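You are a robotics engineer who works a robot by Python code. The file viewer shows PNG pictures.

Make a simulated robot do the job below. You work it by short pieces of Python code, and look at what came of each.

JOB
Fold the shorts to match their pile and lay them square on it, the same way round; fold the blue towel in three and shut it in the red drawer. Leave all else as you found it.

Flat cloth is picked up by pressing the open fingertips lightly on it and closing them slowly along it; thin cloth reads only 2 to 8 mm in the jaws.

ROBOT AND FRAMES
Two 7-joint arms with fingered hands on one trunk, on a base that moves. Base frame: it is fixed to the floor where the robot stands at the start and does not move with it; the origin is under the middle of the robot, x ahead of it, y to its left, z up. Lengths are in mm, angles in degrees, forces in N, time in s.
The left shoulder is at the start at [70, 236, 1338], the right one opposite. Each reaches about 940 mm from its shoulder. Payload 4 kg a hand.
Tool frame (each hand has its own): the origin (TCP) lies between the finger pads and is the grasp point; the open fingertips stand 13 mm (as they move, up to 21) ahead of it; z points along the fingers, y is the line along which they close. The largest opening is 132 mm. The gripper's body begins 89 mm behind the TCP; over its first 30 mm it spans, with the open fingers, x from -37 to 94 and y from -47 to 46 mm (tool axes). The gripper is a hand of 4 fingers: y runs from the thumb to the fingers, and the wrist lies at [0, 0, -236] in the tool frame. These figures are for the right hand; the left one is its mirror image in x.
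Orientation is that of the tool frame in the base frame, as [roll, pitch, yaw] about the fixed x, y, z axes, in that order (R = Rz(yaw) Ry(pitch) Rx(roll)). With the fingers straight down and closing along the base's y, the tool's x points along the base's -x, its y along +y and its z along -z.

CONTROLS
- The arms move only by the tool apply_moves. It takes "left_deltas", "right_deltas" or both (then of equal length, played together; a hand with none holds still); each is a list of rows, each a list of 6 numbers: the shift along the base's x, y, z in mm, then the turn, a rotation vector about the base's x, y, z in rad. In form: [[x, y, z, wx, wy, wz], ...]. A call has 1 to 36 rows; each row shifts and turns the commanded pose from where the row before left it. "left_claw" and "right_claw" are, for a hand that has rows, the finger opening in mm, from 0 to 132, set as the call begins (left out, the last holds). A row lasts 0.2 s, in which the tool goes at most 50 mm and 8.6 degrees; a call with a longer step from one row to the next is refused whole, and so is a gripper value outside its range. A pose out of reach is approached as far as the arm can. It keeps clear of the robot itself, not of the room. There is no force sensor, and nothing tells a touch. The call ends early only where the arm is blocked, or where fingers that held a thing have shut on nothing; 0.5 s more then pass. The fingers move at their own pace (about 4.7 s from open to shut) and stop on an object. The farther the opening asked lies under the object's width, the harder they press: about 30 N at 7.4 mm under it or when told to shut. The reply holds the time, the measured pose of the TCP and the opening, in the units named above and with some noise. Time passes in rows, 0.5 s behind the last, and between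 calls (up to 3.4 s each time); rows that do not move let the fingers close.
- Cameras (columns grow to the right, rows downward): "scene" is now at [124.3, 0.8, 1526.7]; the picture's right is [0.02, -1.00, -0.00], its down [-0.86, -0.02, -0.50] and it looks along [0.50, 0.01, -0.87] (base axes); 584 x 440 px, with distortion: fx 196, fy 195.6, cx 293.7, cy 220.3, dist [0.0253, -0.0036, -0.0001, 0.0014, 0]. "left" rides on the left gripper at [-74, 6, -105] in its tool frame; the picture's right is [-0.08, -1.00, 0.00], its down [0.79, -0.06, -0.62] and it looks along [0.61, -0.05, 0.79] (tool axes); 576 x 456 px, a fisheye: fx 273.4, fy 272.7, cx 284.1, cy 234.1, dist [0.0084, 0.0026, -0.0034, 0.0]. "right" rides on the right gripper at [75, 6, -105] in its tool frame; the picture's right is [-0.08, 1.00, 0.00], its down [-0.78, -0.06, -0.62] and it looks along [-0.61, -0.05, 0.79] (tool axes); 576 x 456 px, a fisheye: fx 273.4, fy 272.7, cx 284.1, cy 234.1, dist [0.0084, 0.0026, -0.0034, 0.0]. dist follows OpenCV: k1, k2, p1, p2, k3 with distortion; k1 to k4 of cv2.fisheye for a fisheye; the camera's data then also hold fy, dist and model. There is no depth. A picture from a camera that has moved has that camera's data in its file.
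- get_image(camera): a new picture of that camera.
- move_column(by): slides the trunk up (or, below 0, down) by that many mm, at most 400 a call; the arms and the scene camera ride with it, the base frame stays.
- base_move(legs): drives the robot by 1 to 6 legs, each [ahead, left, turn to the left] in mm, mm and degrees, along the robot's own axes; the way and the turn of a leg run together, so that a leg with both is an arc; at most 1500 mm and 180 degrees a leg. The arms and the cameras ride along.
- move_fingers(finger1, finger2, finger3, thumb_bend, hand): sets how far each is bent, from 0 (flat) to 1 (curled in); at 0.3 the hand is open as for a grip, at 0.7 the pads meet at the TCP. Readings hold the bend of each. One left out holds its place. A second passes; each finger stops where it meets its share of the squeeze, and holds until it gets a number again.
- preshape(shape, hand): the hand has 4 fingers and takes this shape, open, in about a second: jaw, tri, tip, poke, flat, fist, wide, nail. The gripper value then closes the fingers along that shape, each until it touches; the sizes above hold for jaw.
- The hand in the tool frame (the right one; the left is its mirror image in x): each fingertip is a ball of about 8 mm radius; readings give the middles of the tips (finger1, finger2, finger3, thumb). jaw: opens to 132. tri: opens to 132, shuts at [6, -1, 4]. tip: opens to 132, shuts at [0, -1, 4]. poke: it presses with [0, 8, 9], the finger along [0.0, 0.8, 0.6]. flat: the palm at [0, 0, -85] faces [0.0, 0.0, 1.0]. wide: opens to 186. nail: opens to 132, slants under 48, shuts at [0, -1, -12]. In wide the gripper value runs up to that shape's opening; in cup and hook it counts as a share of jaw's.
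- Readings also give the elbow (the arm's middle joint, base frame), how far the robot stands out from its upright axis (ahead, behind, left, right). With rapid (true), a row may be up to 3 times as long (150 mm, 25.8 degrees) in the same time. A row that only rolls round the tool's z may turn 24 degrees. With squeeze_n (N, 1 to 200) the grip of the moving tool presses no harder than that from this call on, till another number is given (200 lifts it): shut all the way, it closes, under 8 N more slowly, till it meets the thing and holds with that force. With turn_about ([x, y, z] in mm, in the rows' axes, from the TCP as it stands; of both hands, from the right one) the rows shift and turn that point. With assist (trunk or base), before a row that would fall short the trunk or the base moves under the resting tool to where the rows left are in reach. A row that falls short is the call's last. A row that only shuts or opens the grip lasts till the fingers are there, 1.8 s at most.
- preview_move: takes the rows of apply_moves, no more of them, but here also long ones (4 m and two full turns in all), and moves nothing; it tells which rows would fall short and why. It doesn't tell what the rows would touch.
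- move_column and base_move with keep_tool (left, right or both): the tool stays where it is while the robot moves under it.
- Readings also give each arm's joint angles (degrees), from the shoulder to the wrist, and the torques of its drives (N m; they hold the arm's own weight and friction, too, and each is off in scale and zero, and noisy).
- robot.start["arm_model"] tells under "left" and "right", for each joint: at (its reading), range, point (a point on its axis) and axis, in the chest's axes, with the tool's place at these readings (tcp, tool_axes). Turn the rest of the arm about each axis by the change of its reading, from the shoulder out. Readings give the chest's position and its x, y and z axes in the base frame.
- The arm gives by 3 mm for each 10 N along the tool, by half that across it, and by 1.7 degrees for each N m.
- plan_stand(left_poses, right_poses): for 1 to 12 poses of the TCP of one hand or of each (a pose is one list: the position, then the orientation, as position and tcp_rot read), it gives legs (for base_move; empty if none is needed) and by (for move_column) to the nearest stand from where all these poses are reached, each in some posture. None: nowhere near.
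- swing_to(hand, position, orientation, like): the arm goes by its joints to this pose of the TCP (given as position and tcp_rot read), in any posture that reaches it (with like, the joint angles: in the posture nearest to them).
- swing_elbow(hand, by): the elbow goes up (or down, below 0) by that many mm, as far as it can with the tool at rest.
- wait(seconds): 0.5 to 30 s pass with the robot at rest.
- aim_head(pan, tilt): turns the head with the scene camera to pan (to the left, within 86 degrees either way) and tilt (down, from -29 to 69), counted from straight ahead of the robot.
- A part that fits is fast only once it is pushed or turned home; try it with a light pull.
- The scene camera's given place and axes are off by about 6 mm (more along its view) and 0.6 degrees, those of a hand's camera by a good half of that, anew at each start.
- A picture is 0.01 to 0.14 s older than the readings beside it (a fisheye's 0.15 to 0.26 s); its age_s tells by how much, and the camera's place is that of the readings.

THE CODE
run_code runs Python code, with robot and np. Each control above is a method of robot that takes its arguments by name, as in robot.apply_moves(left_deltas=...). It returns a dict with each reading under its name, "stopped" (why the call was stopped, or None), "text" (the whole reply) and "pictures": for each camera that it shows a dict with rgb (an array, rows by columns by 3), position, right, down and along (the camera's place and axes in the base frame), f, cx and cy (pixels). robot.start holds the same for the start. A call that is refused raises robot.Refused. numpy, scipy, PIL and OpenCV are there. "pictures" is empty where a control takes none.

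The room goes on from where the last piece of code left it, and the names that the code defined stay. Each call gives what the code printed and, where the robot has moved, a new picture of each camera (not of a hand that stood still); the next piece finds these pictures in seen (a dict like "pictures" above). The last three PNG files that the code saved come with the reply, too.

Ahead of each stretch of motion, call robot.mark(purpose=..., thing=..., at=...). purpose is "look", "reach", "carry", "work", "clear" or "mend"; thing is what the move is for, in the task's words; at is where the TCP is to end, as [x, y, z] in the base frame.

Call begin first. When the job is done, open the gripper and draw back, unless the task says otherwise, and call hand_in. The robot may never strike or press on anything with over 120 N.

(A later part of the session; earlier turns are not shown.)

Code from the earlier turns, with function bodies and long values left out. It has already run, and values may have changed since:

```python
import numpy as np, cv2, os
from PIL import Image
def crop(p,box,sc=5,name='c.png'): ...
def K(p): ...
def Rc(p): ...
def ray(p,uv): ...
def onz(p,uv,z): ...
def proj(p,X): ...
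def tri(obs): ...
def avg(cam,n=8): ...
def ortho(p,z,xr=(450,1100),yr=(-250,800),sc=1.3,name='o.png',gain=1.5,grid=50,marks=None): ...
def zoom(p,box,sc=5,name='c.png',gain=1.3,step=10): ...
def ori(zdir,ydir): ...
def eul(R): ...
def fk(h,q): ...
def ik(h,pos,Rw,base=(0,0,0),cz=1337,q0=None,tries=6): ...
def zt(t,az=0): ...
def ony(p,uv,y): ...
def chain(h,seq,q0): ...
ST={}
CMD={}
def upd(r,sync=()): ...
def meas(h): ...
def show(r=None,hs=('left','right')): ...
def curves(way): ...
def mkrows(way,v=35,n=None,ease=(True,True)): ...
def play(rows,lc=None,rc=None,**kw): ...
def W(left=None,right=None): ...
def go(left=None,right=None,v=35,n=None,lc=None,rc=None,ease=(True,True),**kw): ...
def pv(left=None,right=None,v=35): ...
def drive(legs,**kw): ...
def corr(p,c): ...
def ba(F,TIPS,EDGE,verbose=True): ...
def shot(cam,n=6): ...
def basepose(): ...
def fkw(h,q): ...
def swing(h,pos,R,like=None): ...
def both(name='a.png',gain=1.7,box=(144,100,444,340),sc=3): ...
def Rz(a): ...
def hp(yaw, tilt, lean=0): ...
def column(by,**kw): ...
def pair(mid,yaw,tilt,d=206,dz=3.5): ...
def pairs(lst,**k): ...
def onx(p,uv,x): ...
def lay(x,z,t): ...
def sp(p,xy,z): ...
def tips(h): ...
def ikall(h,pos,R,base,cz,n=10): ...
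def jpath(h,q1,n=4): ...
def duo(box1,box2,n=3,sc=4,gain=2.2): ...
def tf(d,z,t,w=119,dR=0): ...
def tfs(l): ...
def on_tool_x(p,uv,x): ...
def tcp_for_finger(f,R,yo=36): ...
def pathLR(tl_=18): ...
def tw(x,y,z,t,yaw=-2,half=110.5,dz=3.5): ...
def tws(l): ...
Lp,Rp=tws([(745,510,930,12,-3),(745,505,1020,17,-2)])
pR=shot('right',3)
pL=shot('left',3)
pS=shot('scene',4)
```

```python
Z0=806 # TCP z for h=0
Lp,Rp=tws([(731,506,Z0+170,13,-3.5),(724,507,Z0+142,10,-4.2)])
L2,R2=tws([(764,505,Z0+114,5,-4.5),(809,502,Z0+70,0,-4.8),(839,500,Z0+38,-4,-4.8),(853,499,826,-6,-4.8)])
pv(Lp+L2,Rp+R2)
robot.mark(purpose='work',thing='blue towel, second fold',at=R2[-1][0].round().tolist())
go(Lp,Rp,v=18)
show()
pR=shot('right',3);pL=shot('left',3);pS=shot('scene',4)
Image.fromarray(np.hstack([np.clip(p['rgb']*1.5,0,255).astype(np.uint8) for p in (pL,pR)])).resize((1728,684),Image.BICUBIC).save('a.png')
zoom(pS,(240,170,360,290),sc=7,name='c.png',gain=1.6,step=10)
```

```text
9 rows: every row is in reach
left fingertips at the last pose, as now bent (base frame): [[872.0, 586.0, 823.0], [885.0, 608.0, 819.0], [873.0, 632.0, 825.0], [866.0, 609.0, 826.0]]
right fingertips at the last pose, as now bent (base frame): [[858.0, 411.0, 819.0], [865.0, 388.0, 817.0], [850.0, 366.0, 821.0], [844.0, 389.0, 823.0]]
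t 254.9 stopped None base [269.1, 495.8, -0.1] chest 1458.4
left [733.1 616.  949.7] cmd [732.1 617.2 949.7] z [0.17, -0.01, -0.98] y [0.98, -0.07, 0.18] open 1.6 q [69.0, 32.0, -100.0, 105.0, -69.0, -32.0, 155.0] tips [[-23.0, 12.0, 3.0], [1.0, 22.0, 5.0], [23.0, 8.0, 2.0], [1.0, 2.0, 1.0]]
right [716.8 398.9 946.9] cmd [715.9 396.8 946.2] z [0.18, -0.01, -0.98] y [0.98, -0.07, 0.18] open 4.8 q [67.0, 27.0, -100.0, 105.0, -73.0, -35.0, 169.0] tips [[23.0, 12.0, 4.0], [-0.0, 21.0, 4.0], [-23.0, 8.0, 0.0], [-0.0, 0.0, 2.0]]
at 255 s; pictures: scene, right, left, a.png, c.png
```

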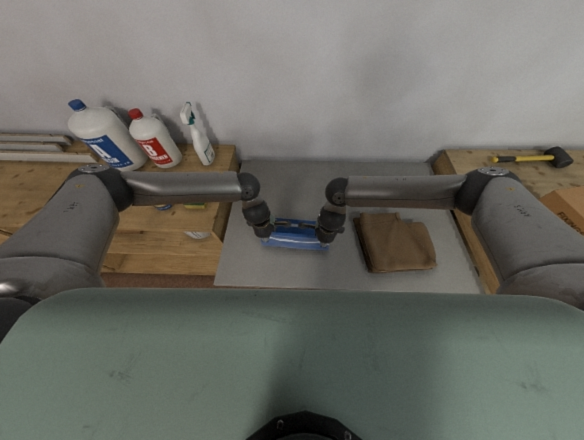

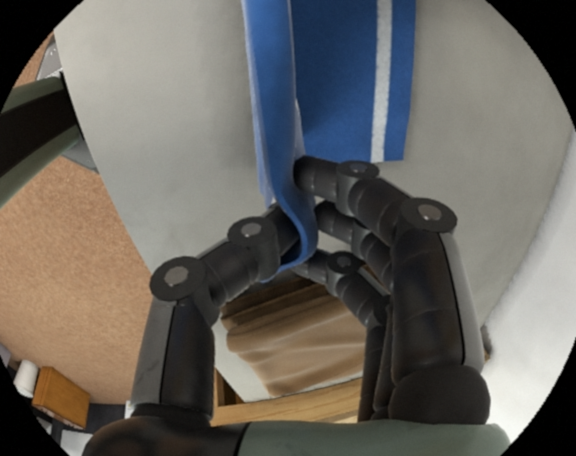

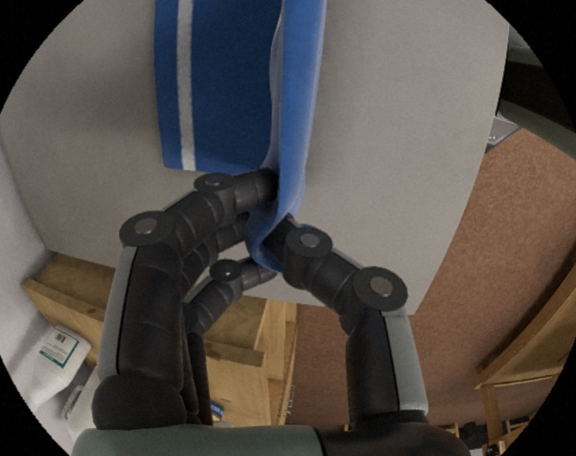

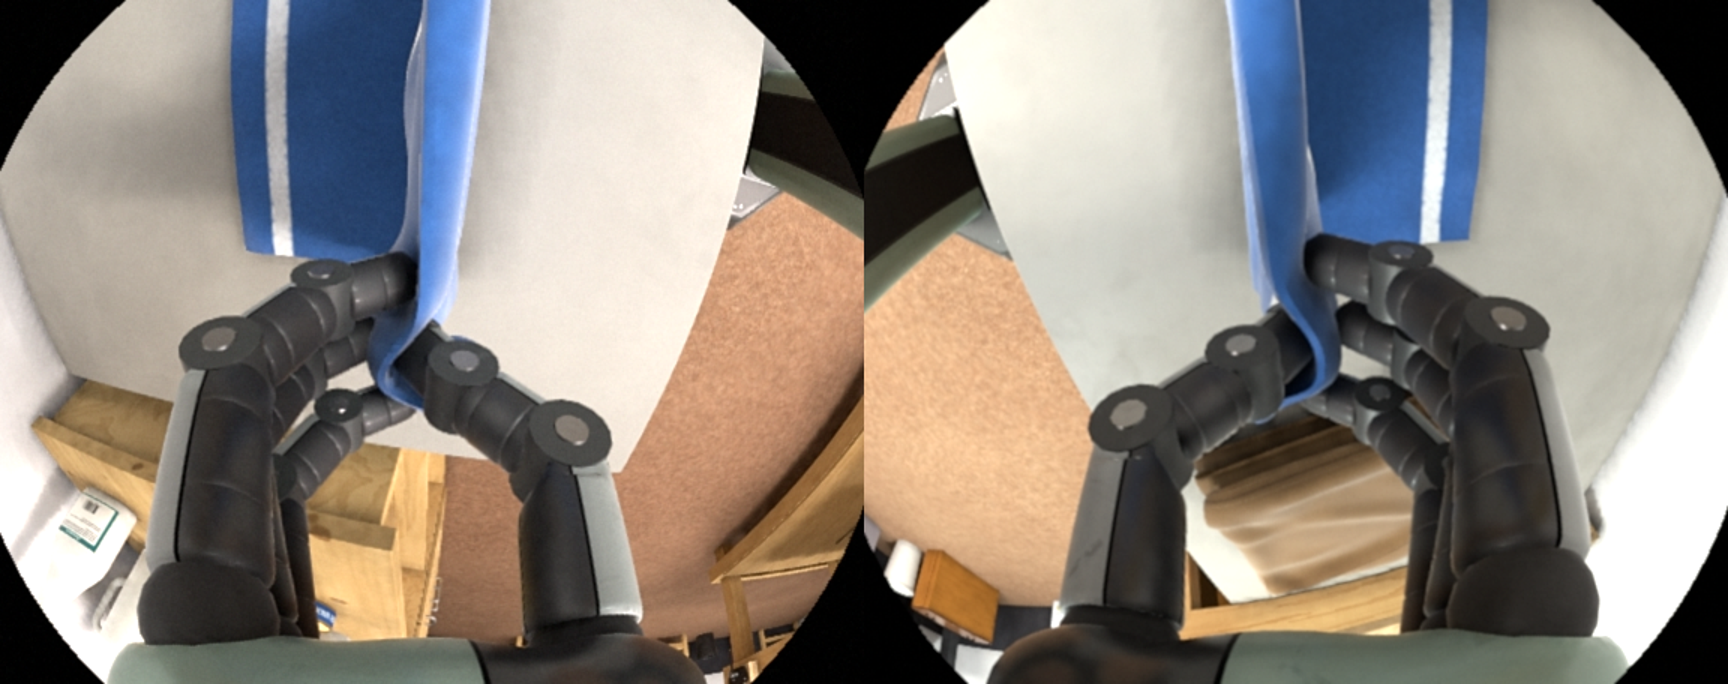

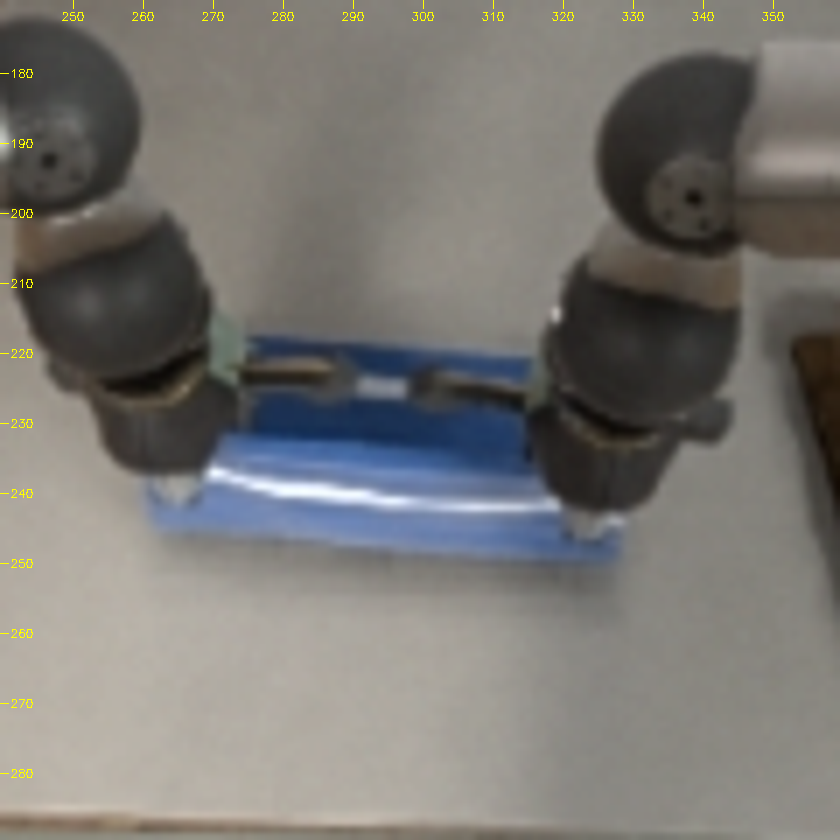

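```python
cR=onz(pR,[(403,160)],800)[0];cL=onz(pL,[(164,166)],800)[0];print(cR,cL)
mid=(cR+cL)/2;yawE=-np.degrees(np.arctan2(cL[0]-cR[0],cL[1]-cR[1]));print(mid,yawE)
dx=mid[0]-885;dy=mid[1]-499
L2,R2=tws([(764+dx,505+dy,Z0+115,5,-4.5),(809+dx,502+dy,Z0+71,0,yawE),(835+dx,500+dy,Z0+44,-3,yawE)])
go(L2,R2,v=18)
show()
pR=shot('right',3);pL=shot('left',3);pS=shot('scene',4)
Image.fromarray(np.hstack([np.clip(p['rgb']*1.5,0,255).astype(np.uint8) for p in (pL,pR)])).resize((1728,684),Image.BICUBIC).save('a.png')
ortho(pS,806,xr=(640,1000),yr=(280,720),sc=1.8,name='o.png',gain=1.5)
```

```text
[875.1 347.  800. ] [899.3 649.6 800. ]
[887.2 498.3 800. ] -4.573924461932746
t 257.8 stopped None base [269.1, 495.8, -0.1] chest 1458.3
left [847.1 607.7 850.7] cmd [846.  609.4 851.7] z [-0.05, 0.0, -1.0] y [1.0, -0.08, -0.05] open 1.6 q [65.0, 7.0, -102.0, 42.0, -64.0, -5.0, 122.0] tips [[-23.0, 12.0, 3.0], [0.0, 21.0, 5.0], [23.0, 8.0, 2.0], [1.0, 2.0, 1.0]]
right [829.4 390.6 848. ] cmd [828.4 389.1 848.2] z [-0.05, 0.01, -1.0] y [1.0, -0.08, -0.05] open 4.6 q [63.0, 10.0, -100.0, 49.0, -64.0, -9.0, 134.0] tips [[23.0, 12.0, 4.0], [-0.0, 21.0, 4.0], [-23.0, 8.0, 0.0], [0.0, 1.0, 1.0]]
at 258 s; pictures: scene, right, left, a.png, o.png
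```

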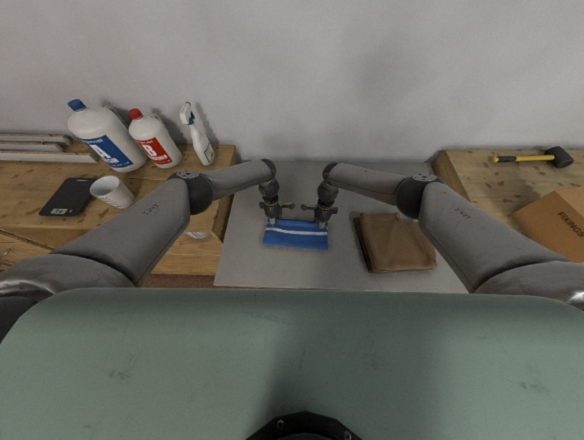

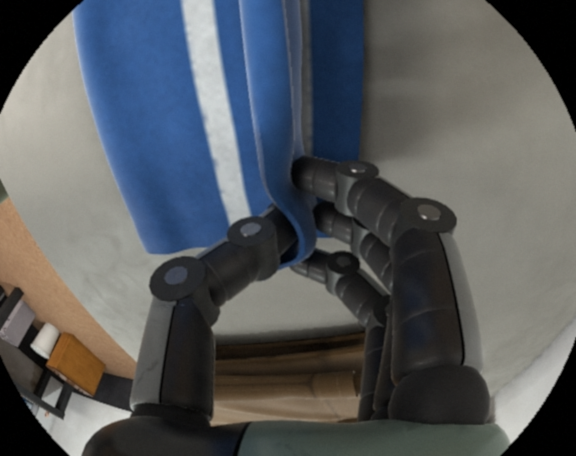

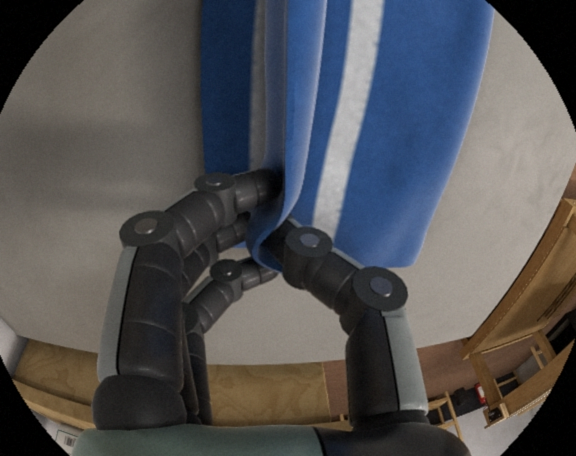

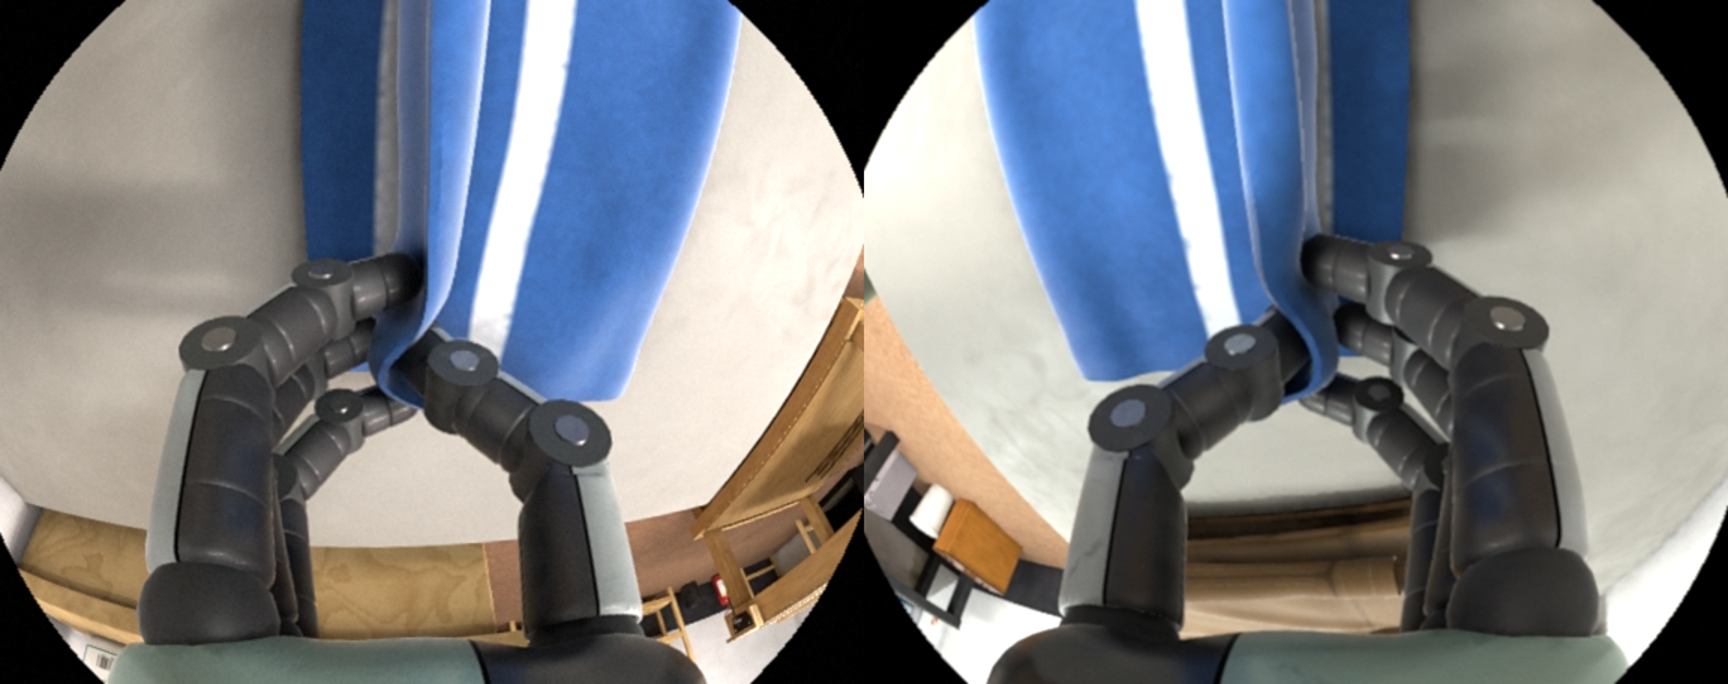

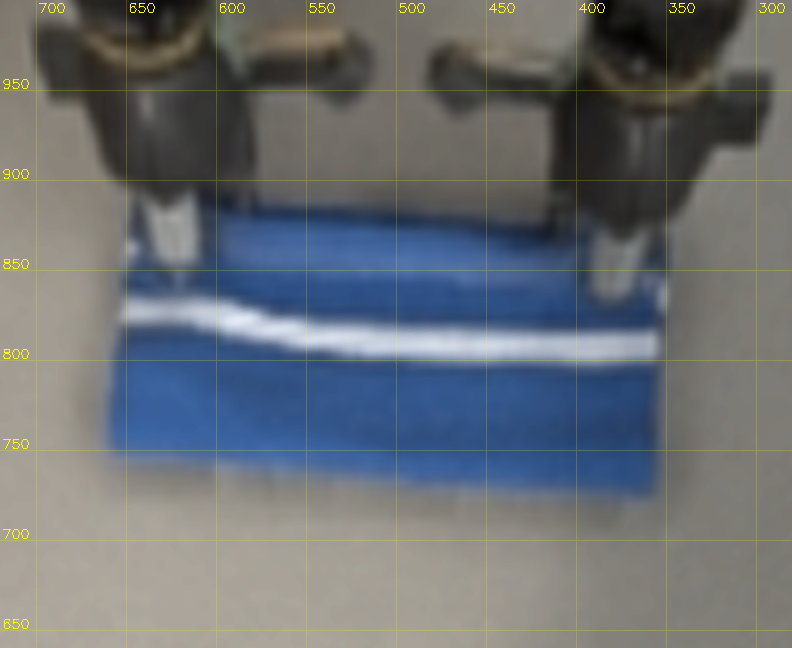

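```python
L2,R2=tws([(855,499,829,-6,yawE)])
go(L2,R2,n=3)
show()
robot.mark(purpose='clear',thing='blue towel',at=[845,388,900])
L3,R3=tws([(857,499,832,-6,yawE)])
go(L3,R3,n=8,lc=60,rc=60)
L4,R4=tws([(860,499,850,-4,yawE),(850,499,890,2,yawE)])
go(L4,R4,n=5)
show()
pR=shot('right',3);pL=shot('left',3);pS=shot('scene',4)
Image.fromarray(np.hstack([np.clip(p['rgb']*1.5,0,255).astype(np.uint8) for p in (pL,pR)])).resize((1728,684),Image.BICUBIC).save('a.png')
ortho(pS,808,xr=(640,1000),yr=(280,720),sc=1.8,name='o.png',gain=1.5)
```

```text
t 258.9 stopped None base [269.0, 495.8, -0.1] chest 1458.0
left [866.4 607.3 830.3] cmd [863.8 609.1 830.8] z [-0.11, 0.01, -0.99] y [0.99, -0.08, -0.11] open 1.7 q [65.0, -9.0, -144.0, 20.0, -47.0, 36.0, 138.0] tips [[-23.0, 10.0, 3.0], [0.0, 21.0, 5.0], [22.0, 8.0, 0.0], [1.0, 2.0, 1.0]]
right [848.8 391.2 826.9] cmd [846.2 388.9 827.2] z [-0.11, 0.0, -0.99] y [0.99, -0.08, -0.11] open 4.7 q [62.0, -9.0, -120.0, 13.0, -61.0, 18.0, 127.0] tips [[23.0, 12.0, 4.0], [0.0, 20.0, 5.0], [-23.0, 7.0, 1.0], [0.0, 1.0, 1.0]]
t 263.5 stopped None base [269.1, 495.8, -0.1] chest 1457.7
left [858.8 610.1 890.9] cmd [858.8 609.1 891.8] z [0.04, 0.0, -1.0] y [1.0, -0.08, 0.03] open 59.0 q [78.0, 11.0, -122.0, 62.0, -53.0, 3.0, 142.0] tips [[-23.0, 38.0, 5.0], [0.0, 38.0, 5.0], [23.0, 38.0, 7.0], [-0.0, -38.0, 4.0]]
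right [842.  389.2 887.6] cmd [841.2 388.9 888.3] z [0.03, -0.0, -1.0] y [1.0, -0.08, 0.03] open 61.0 q [63.0, 16.0, -90.0, 60.0, -68.0, -20.0, 135.0] tips [[22.0, 39.0, 5.0], [0.0, 38.0, 5.0], [-23.0, 37.0, 5.0], [0.0, -40.0, 3.0]]
at 264 s; pictures: scene, right, left, a.png, o.png
```

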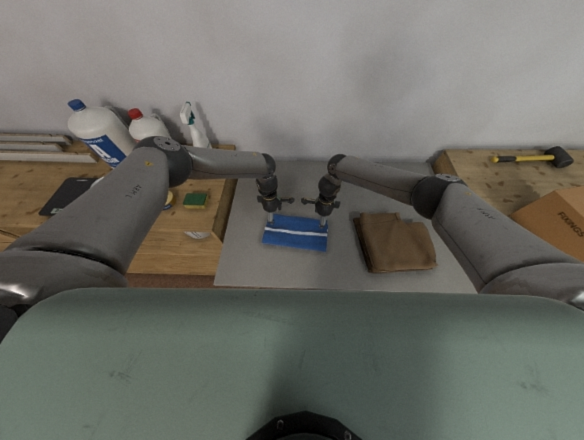

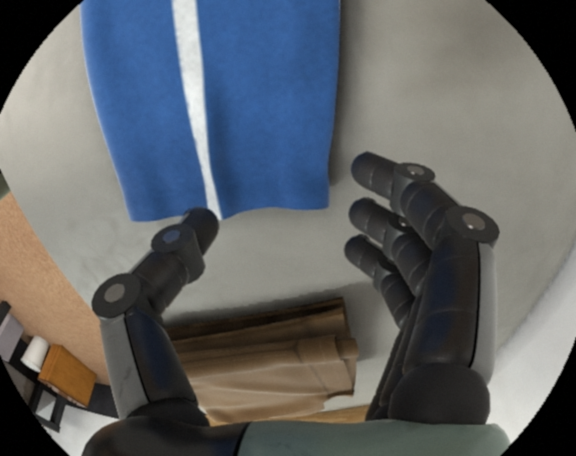

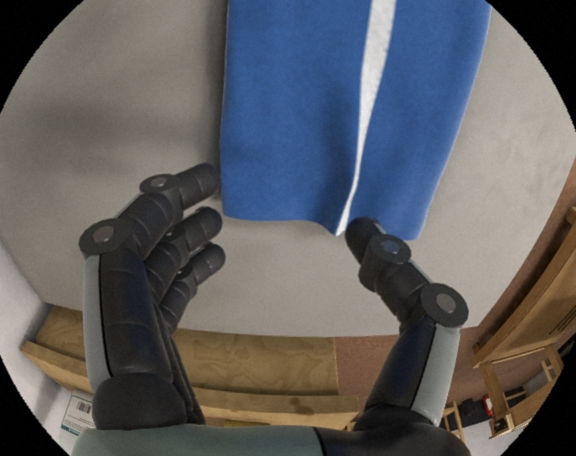

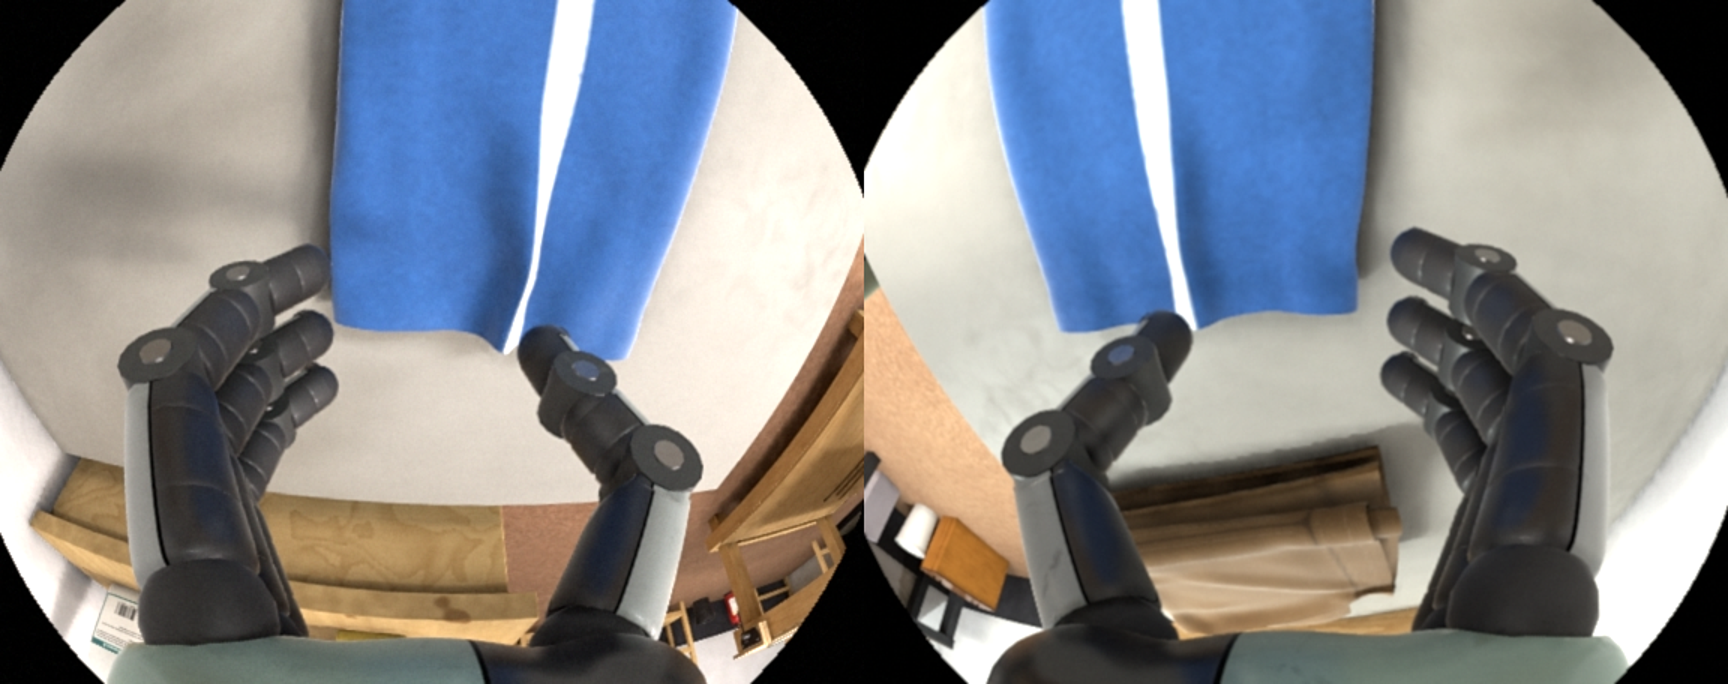

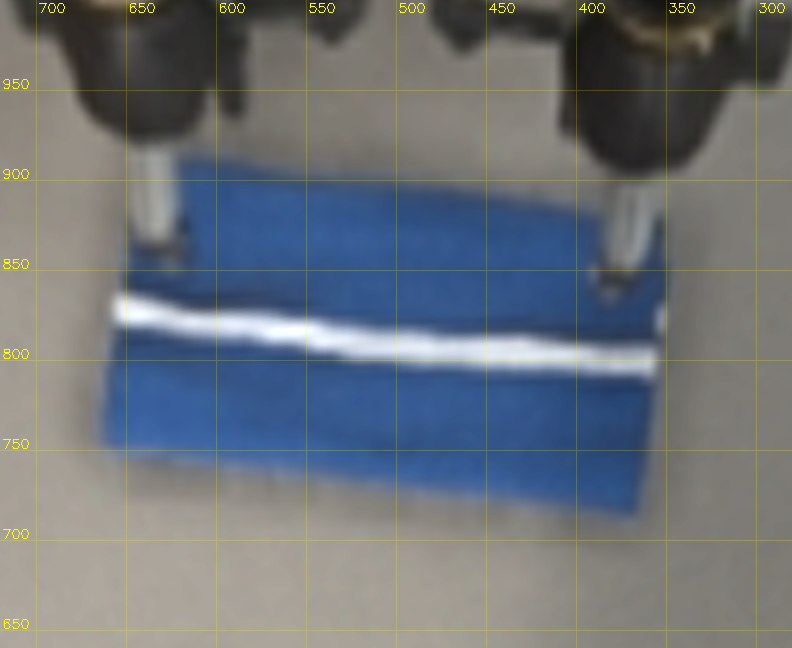

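```python
H=np.array([514,17,714.])
for base in [(215,370,0),(180,350,0)]:
    print(base)
    Rh=hp(0,55)
    chain('right',[(np.array(p,float),R,base,1458) for p,R in [((700,230,900),hp(-3,20)),((520,100,860),hp(0,45)),((440,17,765),Rh),(H,Rh),(H-[130,0,0],Rh),(H-[280,0,0],Rh),((200,17,790),Rh),((400,200,900),hp(0,30)),((700,380,890),hp(-7,5)),((745,400,812),hp(-7,3)),((745,400,980),hp(-5,20)),((640,300,1000),hp(0,30))]],ST['right_joint angles'])
```

```text
(215, 370, 0)
right [700. 230. 900.] 0.0 [ 57.  35. -96. 100. -56. -48. 145.] [ 538.  -40. 1291.]
right [520. 100. 860.] 75.4 [  60.   28. -144.  116.  -33.  -94.  169.] [ 546.  -13. 1278.]
right [440.  17. 765.] 146.9 [  38.   23. -144.   92.  -26. -101.  169.] [ 471.   16. 1187.]
right [514.  17. 714.] 148.9 [  40.   18. -144.   77.  -22.  -87.  169.] [ 482.   43. 1184.]
right [384.  17. 714.] 157.9 [  28.   18. -144.   77.  -21.  -98.  169.] [ 421.   47. 1149.]
right [234.  17. 714.] 172.8 [  10.   14. -144.   66.  -17. -105.  169.] [ 323.   70. 1118.]
right [200.  17. 790.] 174.1 [  12.   19. -144.   81.  -20. -112.  169.] [ 335.   42. 1126.]
right [400. 200. 900.] 8.3 [  53.   25. -144.  129.  -32.  -97.  169.] [ 531.    3. 1247.]
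right [700. 380. 890.] 0.0 [  68.    5. -107.   74.  -65.  -21.  165.] [ 607.  134. 1319.]
right [745. 400. 812.] 0.0 [  61.  -10. -114.   36.  -55.   -6.  149.] [ 574.  226. 1283.]
right [745. 400. 980.] 0.0 [ 68.   6. -94.  83. -77. -41. 169.] [ 610.  130. 1327.]
right [ 640.  300. 1000.] 23.5 [ 52.  31. -87. 120. -81. -66. 169.] [ 538.  -15. 1268.]
(180, 350, 0)
right [700. 230. 900.] 0.0 [ 58.  30. -95.  93. -56. -45. 144.] [ 520.  -33. 1291.]
right [520. 100. 860.] 65.4 [  63.   26. -144.  114.  -33.  -89.  169.] [ 526.  -21. 1291.]
right [440.  17. 765.] 136.0 [  42.   22. -144.   92.  -26.  -98.  169.] [ 453.    3. 1197.]
right [514.  17. 714.] 139.8 [  42.   17. -144.   76.  -22.  -84.  169.] [ 461.   32. 1192.]
right [384.  17. 714.] 147.6 [  31.   17. -144.   78.  -22.  -96.  169.] [ 406.   32. 1157.]
right [234.  17. 714.] 162.0 [  15.   14. -144.   71.  -19. -105.  169.] [ 316.   49. 1122.]
right [200.  17. 790.] 161.1 [  18.   19. -144.   86.  -22. -112.  169.] [ 329.   20. 1132.]
right [400. 200. 900.] 0.0 [  57.   25. -141.  128.  -33.  -92.  168.] [ 508.  -16. 1261.]
right [700. 380. 890.] 0.0 [  68.   -0. -105.   62.  -64.  -17.  159.] [ 570.  148. 1319.]
right [745. 400. 812.] 0.0 [ 49. -18. -50.  11. -38. -48.  85.] [ 510.  243. 1261.]
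right [745. 400. 980.] 0.0 [ 53.   1. -67.  70. -81. -60. 147.] [ 537.  137. 1259.]
right [ 640.  300. 1000.] 16.2 [ 57.  25. -88. 113. -81. -62. 169.] [ 526.   -5. 1280.]
at 264 s; pictures: none, as the robot has not moved
```

```python
for base,cz in [((200,350,0),1458),((200,350,0),1300),((100,300,0),1300)]:
    for p in (H,H-[280,0,0]):
        print(base,cz,p)
        try: print(ikall('right',p,hp(0,55),base,cz))
        except Exception as e: print(e)
```

```text
(200, 350, 0) 1458 [514.  17. 714.]
[(array([-20.,  32., -48.,  64.,  39.,   7.,  49.]), array([ 186.,  -47., 1162.])), (array([-26.,  26., -31.,  66.,  28.,  13.,  37.]), array([ 158.,  -24., 1160.])), (array([ -8.,  36., -76.,  60.,  53.,  -4.,  65.]), array([ 238.,  -66., 1163.])), (array([-15.,  34., -60.,  62.,  46.,   3.,  56.]), array([ 208.,  -58., 1163.])), (array([-15., -14.,  60.,  61., -51.,  -2., -38.]), array([ 199.,  172., 1122.])), (array([-21.,  31., -45.,  64.,  38.,   8.,  47.]), array([ 182.,  -44., 1162.])), (array([-29.,   2.,  17.,  68., -18.,  16.,  -4.]), array([ 129.,   92., 1142.]))]
(200, 350, 0) 1458 [234.  17. 714.]
[(array([-39.,  16., -37.,  38.,  55.,  41.,  56.]), array([  77.,   38., 1180.])), (array([-45.,  15., -22.,  48.,  36.,  46.,  38.]), array([  55.,   39., 1197.])), (array([-37.,  15., -43.,  33.,  61.,  39.,  62.]), array([  87.,   43., 1172.])), (array([-27.,   5., -39.,   5.,  71.,  49.,  78.]), array([ 137.,  104., 1137.])), (array([-36.,  15., -45.,  31.,  63.,  38.,  65.]), array([  90.,   46., 1169.])), (array([-33.,   5.,  49.,  22., -69.,  36., -55.]), array([ 104.,   61., 1158.])), (array([-47.,   5.,  15.,  52., -21.,  49.,  -8.]), array([  41.,   77., 1200.]))]
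(200, 350, 0) 1300 [514.  17. 714.]
[(array([-36.,  52., -42., 106.,  44., -11.,  41.]), array([ 155., -146., 1101.])), (array([-43.,  46., -30., 107.,  36.,  -8.,  36.]), array([ 120., -124., 1097.])), (array([ -9.,  60., -82., 104.,  63., -20.,  50.]), array([ 247., -172., 1104.])), (array([ -9.,  60., -82., 104.,  62., -19.,  50.]), array([ 246., -172., 1104.])), (array([-36., -20.,  43., 106., -44., -11.,  -9.]), array([  95.,  214., 1016.])), (array([-47.,  -2.,  21., 108., -21.,  -5.,   4.]), array([  38.,  117., 1042.]))]
(200, 350, 0) 1300 [234.  17. 714.]
[(array([-58.,  43., -53.,  89.,  70.,  17.,  47.]), array([  52., -105., 1143.])), (array([-63.,  41., -45.,  90.,  64.,  21.,  44.]), array([  35.,  -94., 1154.])), (array([-48.,  47., -71.,  86.,  81.,   9.,  51.]), array([  87., -118., 1118.])), (array([-62.,  42., -47.,  90.,  66.,  19.,  45.]), array([  40.,  -98., 1151.])), (array([-48.,  47., -71.,  86.,  81.,   9.,  51.]), array([  87., -118., 1118.])), (array([-58., -20.,  54.,  91., -62.,  21., -21.]), array([  -3.,  210., 1109.])), (array([-63., -17.,  46.,  92., -54.,  25., -17.]), array([ -19.,  194., 1126.]))]
(100, 300, 0) 1300 [514.  17. 714.]
[(array([-23.,  43., -41., 104.,  34., -21.,  36.]), array([  90., -158., 1045.])), (array([-27.,  39., -33., 104.,  30., -19.,  32.]), array([  69., -140., 1039.])), (array([ -0.,  54., -76., 102.,  50., -28.,  49.]), array([ 180., -196., 1070.])), (array([ -1.,  53., -74., 103.,  50., -28.,  48.]), array([ 177., -196., 1069.])), (array([-28., -20.,  30., 104., -30., -19., -13.]), array([ 38., 169., 996.])), (array([-18.,  47., -50., 104.,  39., -23.,  40.]), array([ 115., -173., 1053.])), (array([-36.,   7.,   3., 106.,  -3., -15.,   7.]), array([  -5.,   24., 1003.]))]
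(100, 300, 0) 1300 [234.  17. 714.]
[(array([-52.,  44., -52., 102.,  62.,   6.,  34.]), array([ -25., -157., 1118.])), (array([-55.,  42., -47., 103.,  58.,   8.,  33.]), array([ -38., -150., 1124.])), (array([-30.,  49., -84.,  99.,  81.,  -5.,  41.]), array([  51., -178., 1082.])), (array([-48.,  45., -58., 102.,  65.,   4.,  36.]), array([ -11., -164., 1112.])), (array([-30.,  49., -84.,  99.,  81.,  -5.,  41.]), array([  51., -178., 1082.])), (array([-62., -20.,  32., 105., -39.,  14., -12.]), array([-110.,  168., 1123.])), (array([-63., -19.,  31., 105., -38.,  15., -11.]), array([-112.,  164., 1124.]))]
at 264 s; pictures: none, as the robot has not moved
```

```python
for P in ([(np.array([760,370,925]),hp(-3,12)),(np.array([600,290,930]),hp(0,25))],
          [(np.array([760,370,925]),hp(-3,12)),(np.array([620,250,930]),hp(0,30)),(np.array([520,160,860]),hp(0,45)),(np.array([480,157,790]),hp(0,55))],
          [(np.array([740,360,920]),hp(-3,5)),(np.array([560,260,920]),hp(0,10)),(np.array([480,180,850]),hp(0,30)),(np.array([470,157,790]),hp(0,55))]):
    pv(right=P)
```

```text
9 rows: every row is in reach
right fingertips at the last pose, as now bent (base frame): [[637.0, 313.0, 941.0], [637.0, 290.0, 941.0], [637.0, 267.0, 941.0], [566.0, 290.0, 910.0]]
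16 rows: every row is in reach
right fingertips at the last pose, as now bent (base frame): [[506.0, 180.0, 817.0], [506.0, 157.0, 817.0], [506.0, 134.0, 817.0], [460.0, 157.0, 755.0]]
18 rows: every row is in reach
right fingertips at the last pose, as now bent (base frame): [[497.0, 180.0, 818.0], [497.0, 157.0, 818.0], [497.0, 134.0, 818.0], [450.0, 157.0, 755.0]]
at 264 s; pictures: scene
```

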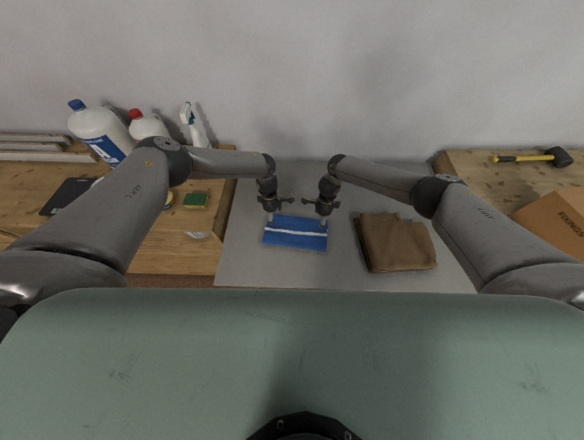

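```python
robot.mark(purpose='reach',thing='red drawer handle',at=[514,17,714])
P=[(np.array([760,370,925]),hp(-3,12)),(np.array([610,270,925]),hp(0,28)),(np.array([510,180,865]),hp(0,45)),(np.array([485,157,795]),hp(0,55))]
go(right=P,v=38,rc=44)
show(hs=('right',))
drive([[-64,-140,0.1]])
show();print(ST['right_elbow'])
```

```text
t 267.9 stopped None base [269.1, 495.8, -0.1] chest 1458.0
right [485.3 156.6 793.7] cmd [485. 157. 795.] z [0.82, 0.0, -0.57] y [0.57, 0.0, 0.82] open 44.2 q [-6.0, 48.0, -103.0, 80.0, 78.0, -17.0, 62.0] tips [[23.0, 30.0, 5.0], [0.0, 30.0, 5.0], [-23.0, 30.0, 5.0], [-0.0, -33.0, 4.0]]
t 269.9 stopped None base [207.8, 351.2, 0.3] chest 1458.1
left [794.6 466.1 891.9] cmd [794.6 466.1 891.9] z [0.04, 0.0, -1.0] y [1.0, -0.08, 0.03] open 59.0 q [78.0, 10.0, -123.0, 61.0, -53.0, 3.0, 141.0] tips [[-23.0, 38.0, 5.0], [0.0, 38.0, 5.0], [23.0, 38.0, 7.0], [-0.0, -38.0, 4.0]]
right [421.9  12.6 793.9] cmd [421.9  12.6 793.9] z [0.82, 0.0, -0.57] y [0.57, 0.0, 0.82] open 44.2 q [-6.0, 48.0, -103.0, 80.0, 78.0, -17.0, 62.0] tips [[23.0, 30.0, 5.0], [0.0, 30.0, 5.0], [-23.0, 30.0, 5.0], [-0.0, -33.0, 4.0]]
[245.8, -122.0, 1205.8]
at 270 s; pictures: scene, right, left
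```

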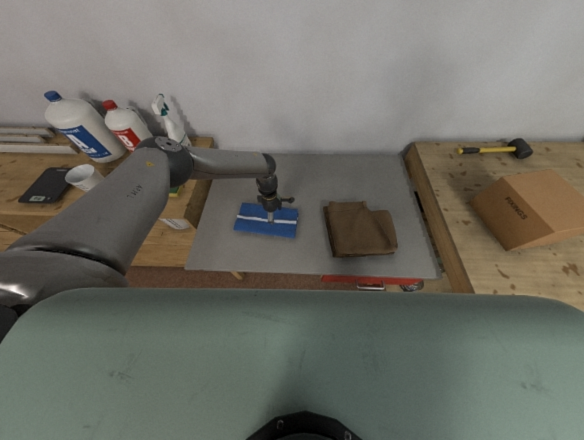

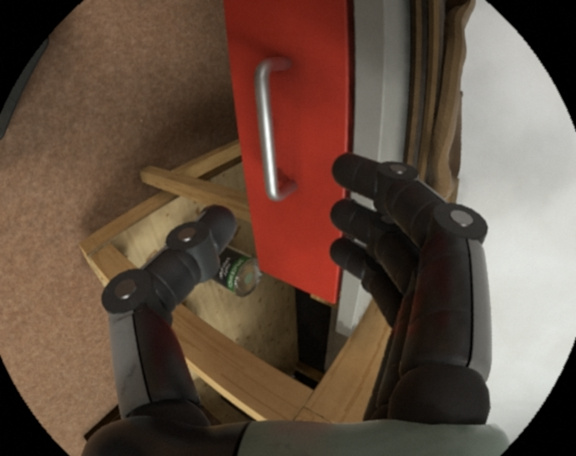

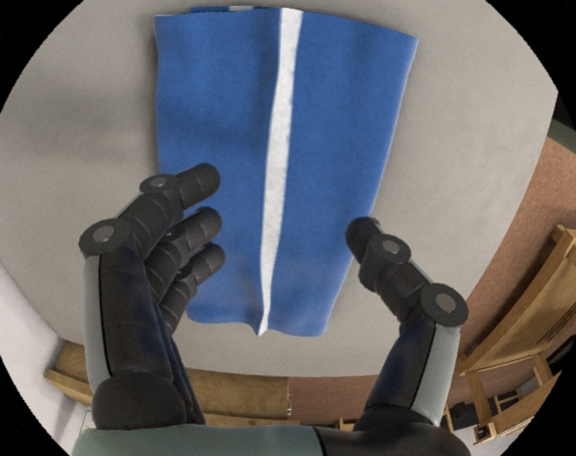

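```python
pR=shot('right',4);pS=shot('scene',6)
zoom(pR,(220,30,370,320),sc=3,name='a.png',gain=1.4,step=10)
zoom(pS,(315,262,430,298),sc=10,name='c.png',gain=1.6,step=5)
print(np.round(proj(pR,[[514,70,714],[514,-37,714],[549,70,714],[549,-37,714],[549,-199,645],[549,-199,768]]),1))
print(np.round(proj(pS,[[514,70,714],[514,-37,714]]),1))
```

```text
[[264.3  76.9]
 [274.9 194.2]
 [289.5  72.8]
 [295.3 179.6]
 [260.8 268.3]
 [334.3 302. ]]
[[357.9 287.2]
 [381.7 288. ]]
at 270 s; pictures: a.png, c.png
```

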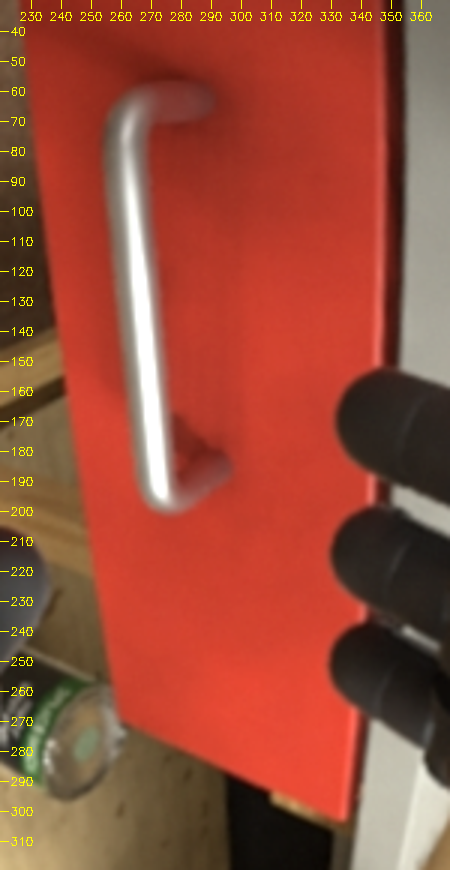

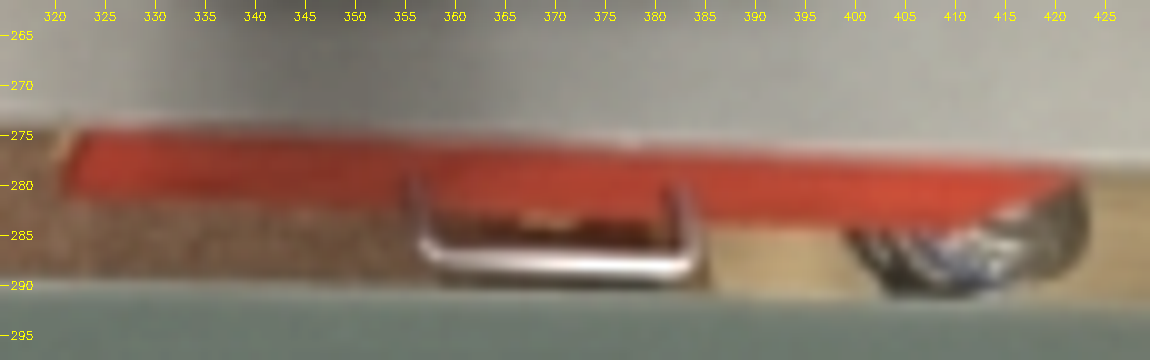

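```python
a=tri([(pR,(262,68)),(pS,(356.8,286.8))]);b=tri([(pR,(274,196)),(pS,(383.3,288.2))]);print(a,b)
print(tri([(pR,(334.5,303)),(pS,(422.5,278.6))]),tri([(pR,(259.5,269.5)),(pS,(409.5,284.5))]))
H=(a[0]+b[0])/2;print(H)
Rh=hp(-0.6,55);zh=Rh.apply([0,0,1])
pv(right=[(H-zh*55,Rh),(H-zh*25,Rh),(H+zh*5,Rh),(H+zh*5-[290,0,0],Rh)])
```

```text
(array([515.6,  75.7, 712. ]), [array([1. , 1.8]), array([-0.4,  0.1])]) (array([514.4, -42.4, 712.3]), [array([0.2, 2.6]), array([-0.6, -0.2])])
(array([ 547.9, -198.3,  769. ]), [array([ 0.1, -0.5]), array([0.1, 0.1])]) (array([ 550. , -205.2,  640.5]), [array([-0.1,  0.3]), array([-0.1, -0.1])])
[515.   16.6 712.1]
21 rows: every row is in reach
right fingertips at the last pose, as now bent (base frame): [[251.0, 40.0, 731.0], [251.0, 17.0, 731.0], [251.0, -6.0, 731.0], [215.0, 18.0, 681.0]]
at 270 s; pictures: scene
```

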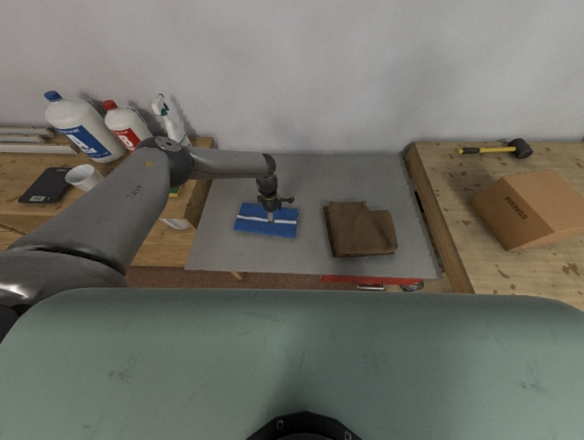

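```python
go(right=[(H-zh*55,Rh),(H-zh*25,Rh),(H+zh*3,Rh)],v=22,rc=34)
show(hs=('right',))
pR=shot('right',3)
zoom(pR,(170,60,430,380),sc=3,name='a.png',gain=1.5,step=20)
print(np.round(proj(pR,[a[0],H,b[0]]),1))
```

```text
t 271.8 stopped None base [207.8, 351.4, 0.3] chest 1458.2
right [518.2  17.3 710.7] cmd [517.4  16.6 710.4] z [0.82, -0.01, -0.57] y [0.57, -0.0, 0.82] open 34.7 q [-2.0, 36.0, -92.0, 56.0, 60.0, -12.0, 74.0] tips [[23.0, 26.0, 4.0], [1.0, 25.0, 5.0], [-23.0, 26.0, 5.0], [-0.0, -26.0, 3.0]]
[[274.   98.2]
 [285.  232.1]
 [291.4 310.6]]
at 272 s; pictures: scene, right, a.png
```

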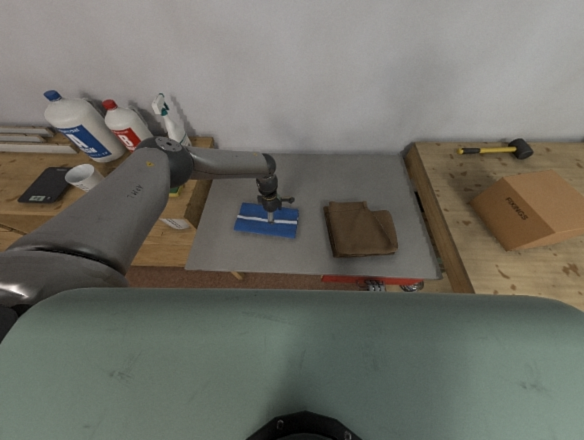

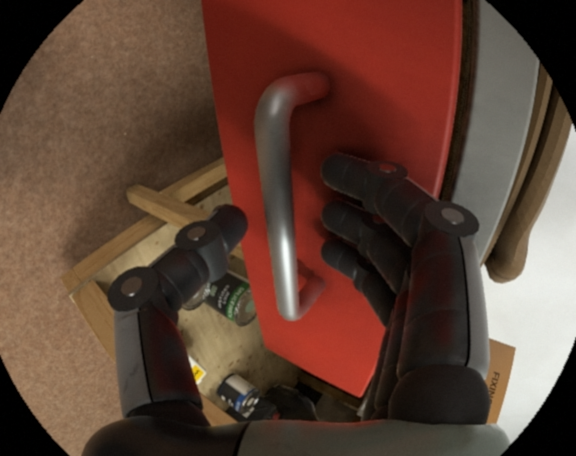

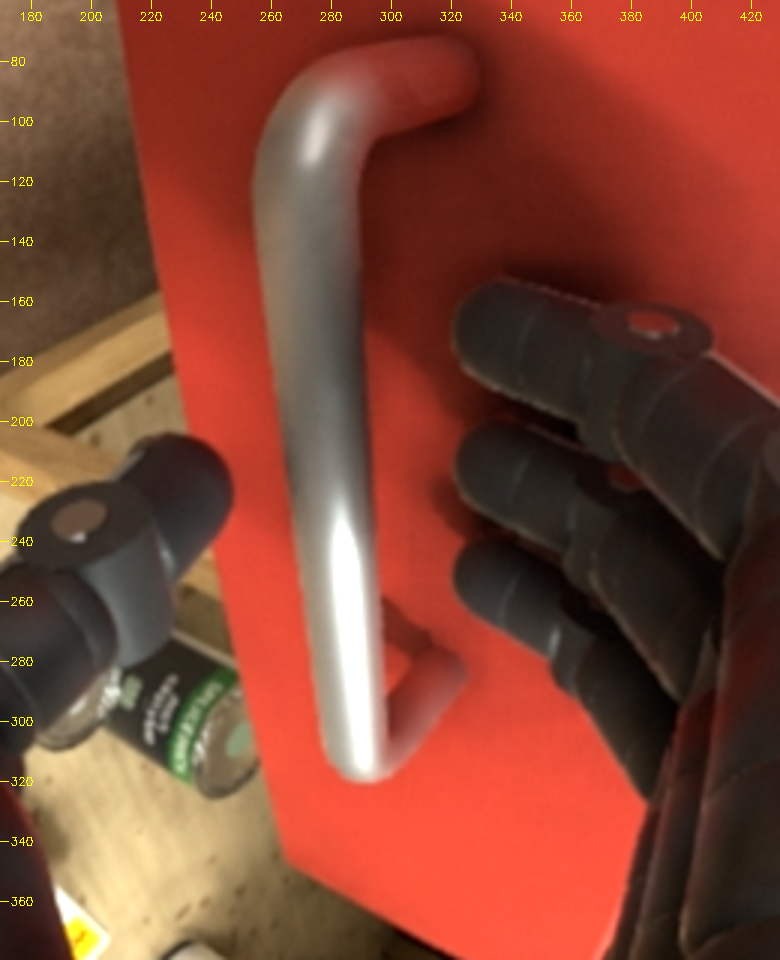

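```python
G=H+zh*5
go(right=[(G,Rh)],n=6,rc=0,squeeze_n=30)
show(hs=('right',))
robot.mark(purpose='work',thing='red drawer, pull open',at=[280,14,709])
ax=Rz(-0.6).apply([-1,0,0])
go(right=[(G+ax*40,Rh)],n=5)
show(hs=('right',));print(np.round(ST['right_torques'],1) if 'right_torques' in ST else [k for k in ST if 'orq' in k])
```

```text
t 274.9 stopped None base [207.8, 351.4, 0.3] chest 1458.1
right [519.2  17.3 707.2] cmd [519.1  16.6 709.3] z [0.82, -0.01, -0.57] y [0.57, -0.0, 0.82] open 0.0 q [-2.0, 35.0, -92.0, 55.0, 60.0, -12.0, 74.0] tips [[23.0, -3.0, 2.0], [-0.0, 5.0, 5.0], [-23.0, -3.0, 2.0], [-0.0, -6.0, 1.0]]
t 276.3 stopped None base [207.9, 351.4, 0.3] chest 1457.8
right [481.4  18.1 706.9] cmd [479.1  17.  709.3] z [0.82, -0.01, -0.57] y [0.57, -0.0, 0.82] open 0.0 q [-4.0, 35.0, -94.0, 54.0, 64.0, -12.0, 75.0] tips [[23.0, -3.0, 2.0], [-0.0, 5.0, 5.0], [-23.0, -3.0, 2.0], [-0.0, -6.0, 1.0]]
['left_joint torques', 'right_joint torques']
at 276 s; pictures: scene, right
```

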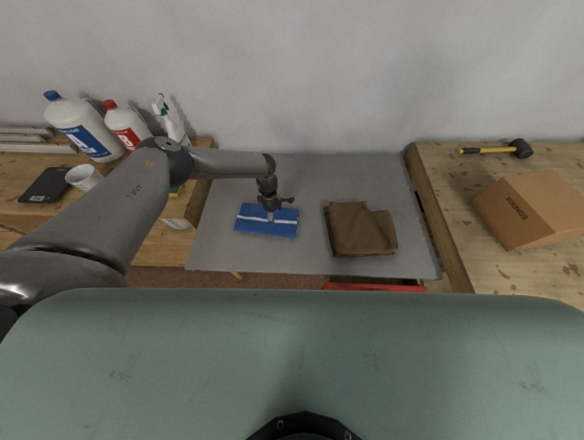

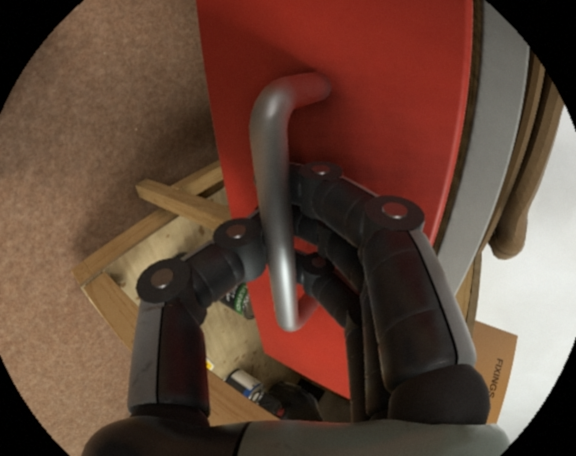

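```python
G=G+[0,0,-1.5]
def dev(h='right'): return (meas(h)[0]-CMD[h][0]).round(1)
go(right=[(G+ax*170,Rh)],v=20)
print(dev(),np.round(ST['right_joint torques'],1))
for s in (195,220,245,268):
    if dev()[0]>6: break
    go(right=[(G+ax*s,Rh)],n=3,ease=(False,False))
    print(s,dev(),np.round(ST['right_joint torques'],1),ST['stopped'])
show(hs=('right',))
```

```text
[ 1.4  1.8 -1.4] [-9.1  6.6  1.2 -0.1  7.1  0.2 -0. ]
195 [ 1.4  2.1 -1.2] [-11.5   5.8   0.9  -0.8   7.5   0.2  -0. ] None
220 [ 3.   2.1 -1. ] [-14.1   5.8   1.   -1.2   7.1  -0.2  -0.1] None
245 [ 3.8  2.1 -0.1] [-15.2   4.7   1.7  -2.4   9.8   0.1  -0.1] None
268 [ 4.2  2.6 -0.4] [-17.3   4.2   1.8  -2.6   8.    0.9   0. ] None
t 282.6 stopped None base [207.8, 351.4, 0.3] chest 1458.5
right [255.3  22.  707.4] cmd [251.1  19.4 707.8] z [0.82, -0.01, -0.57] y [0.57, -0.01, 0.82] open 0.0 q [-30.0, 10.0, -50.0, 18.0, 70.0, 36.0, 75.0] tips [[23.0, -4.0, 2.0], [-0.0, 5.0, 5.0], [-23.0, -5.0, 1.0], [0.0, -7.0, 2.0]]
at 283 s; pictures: scene, right
```

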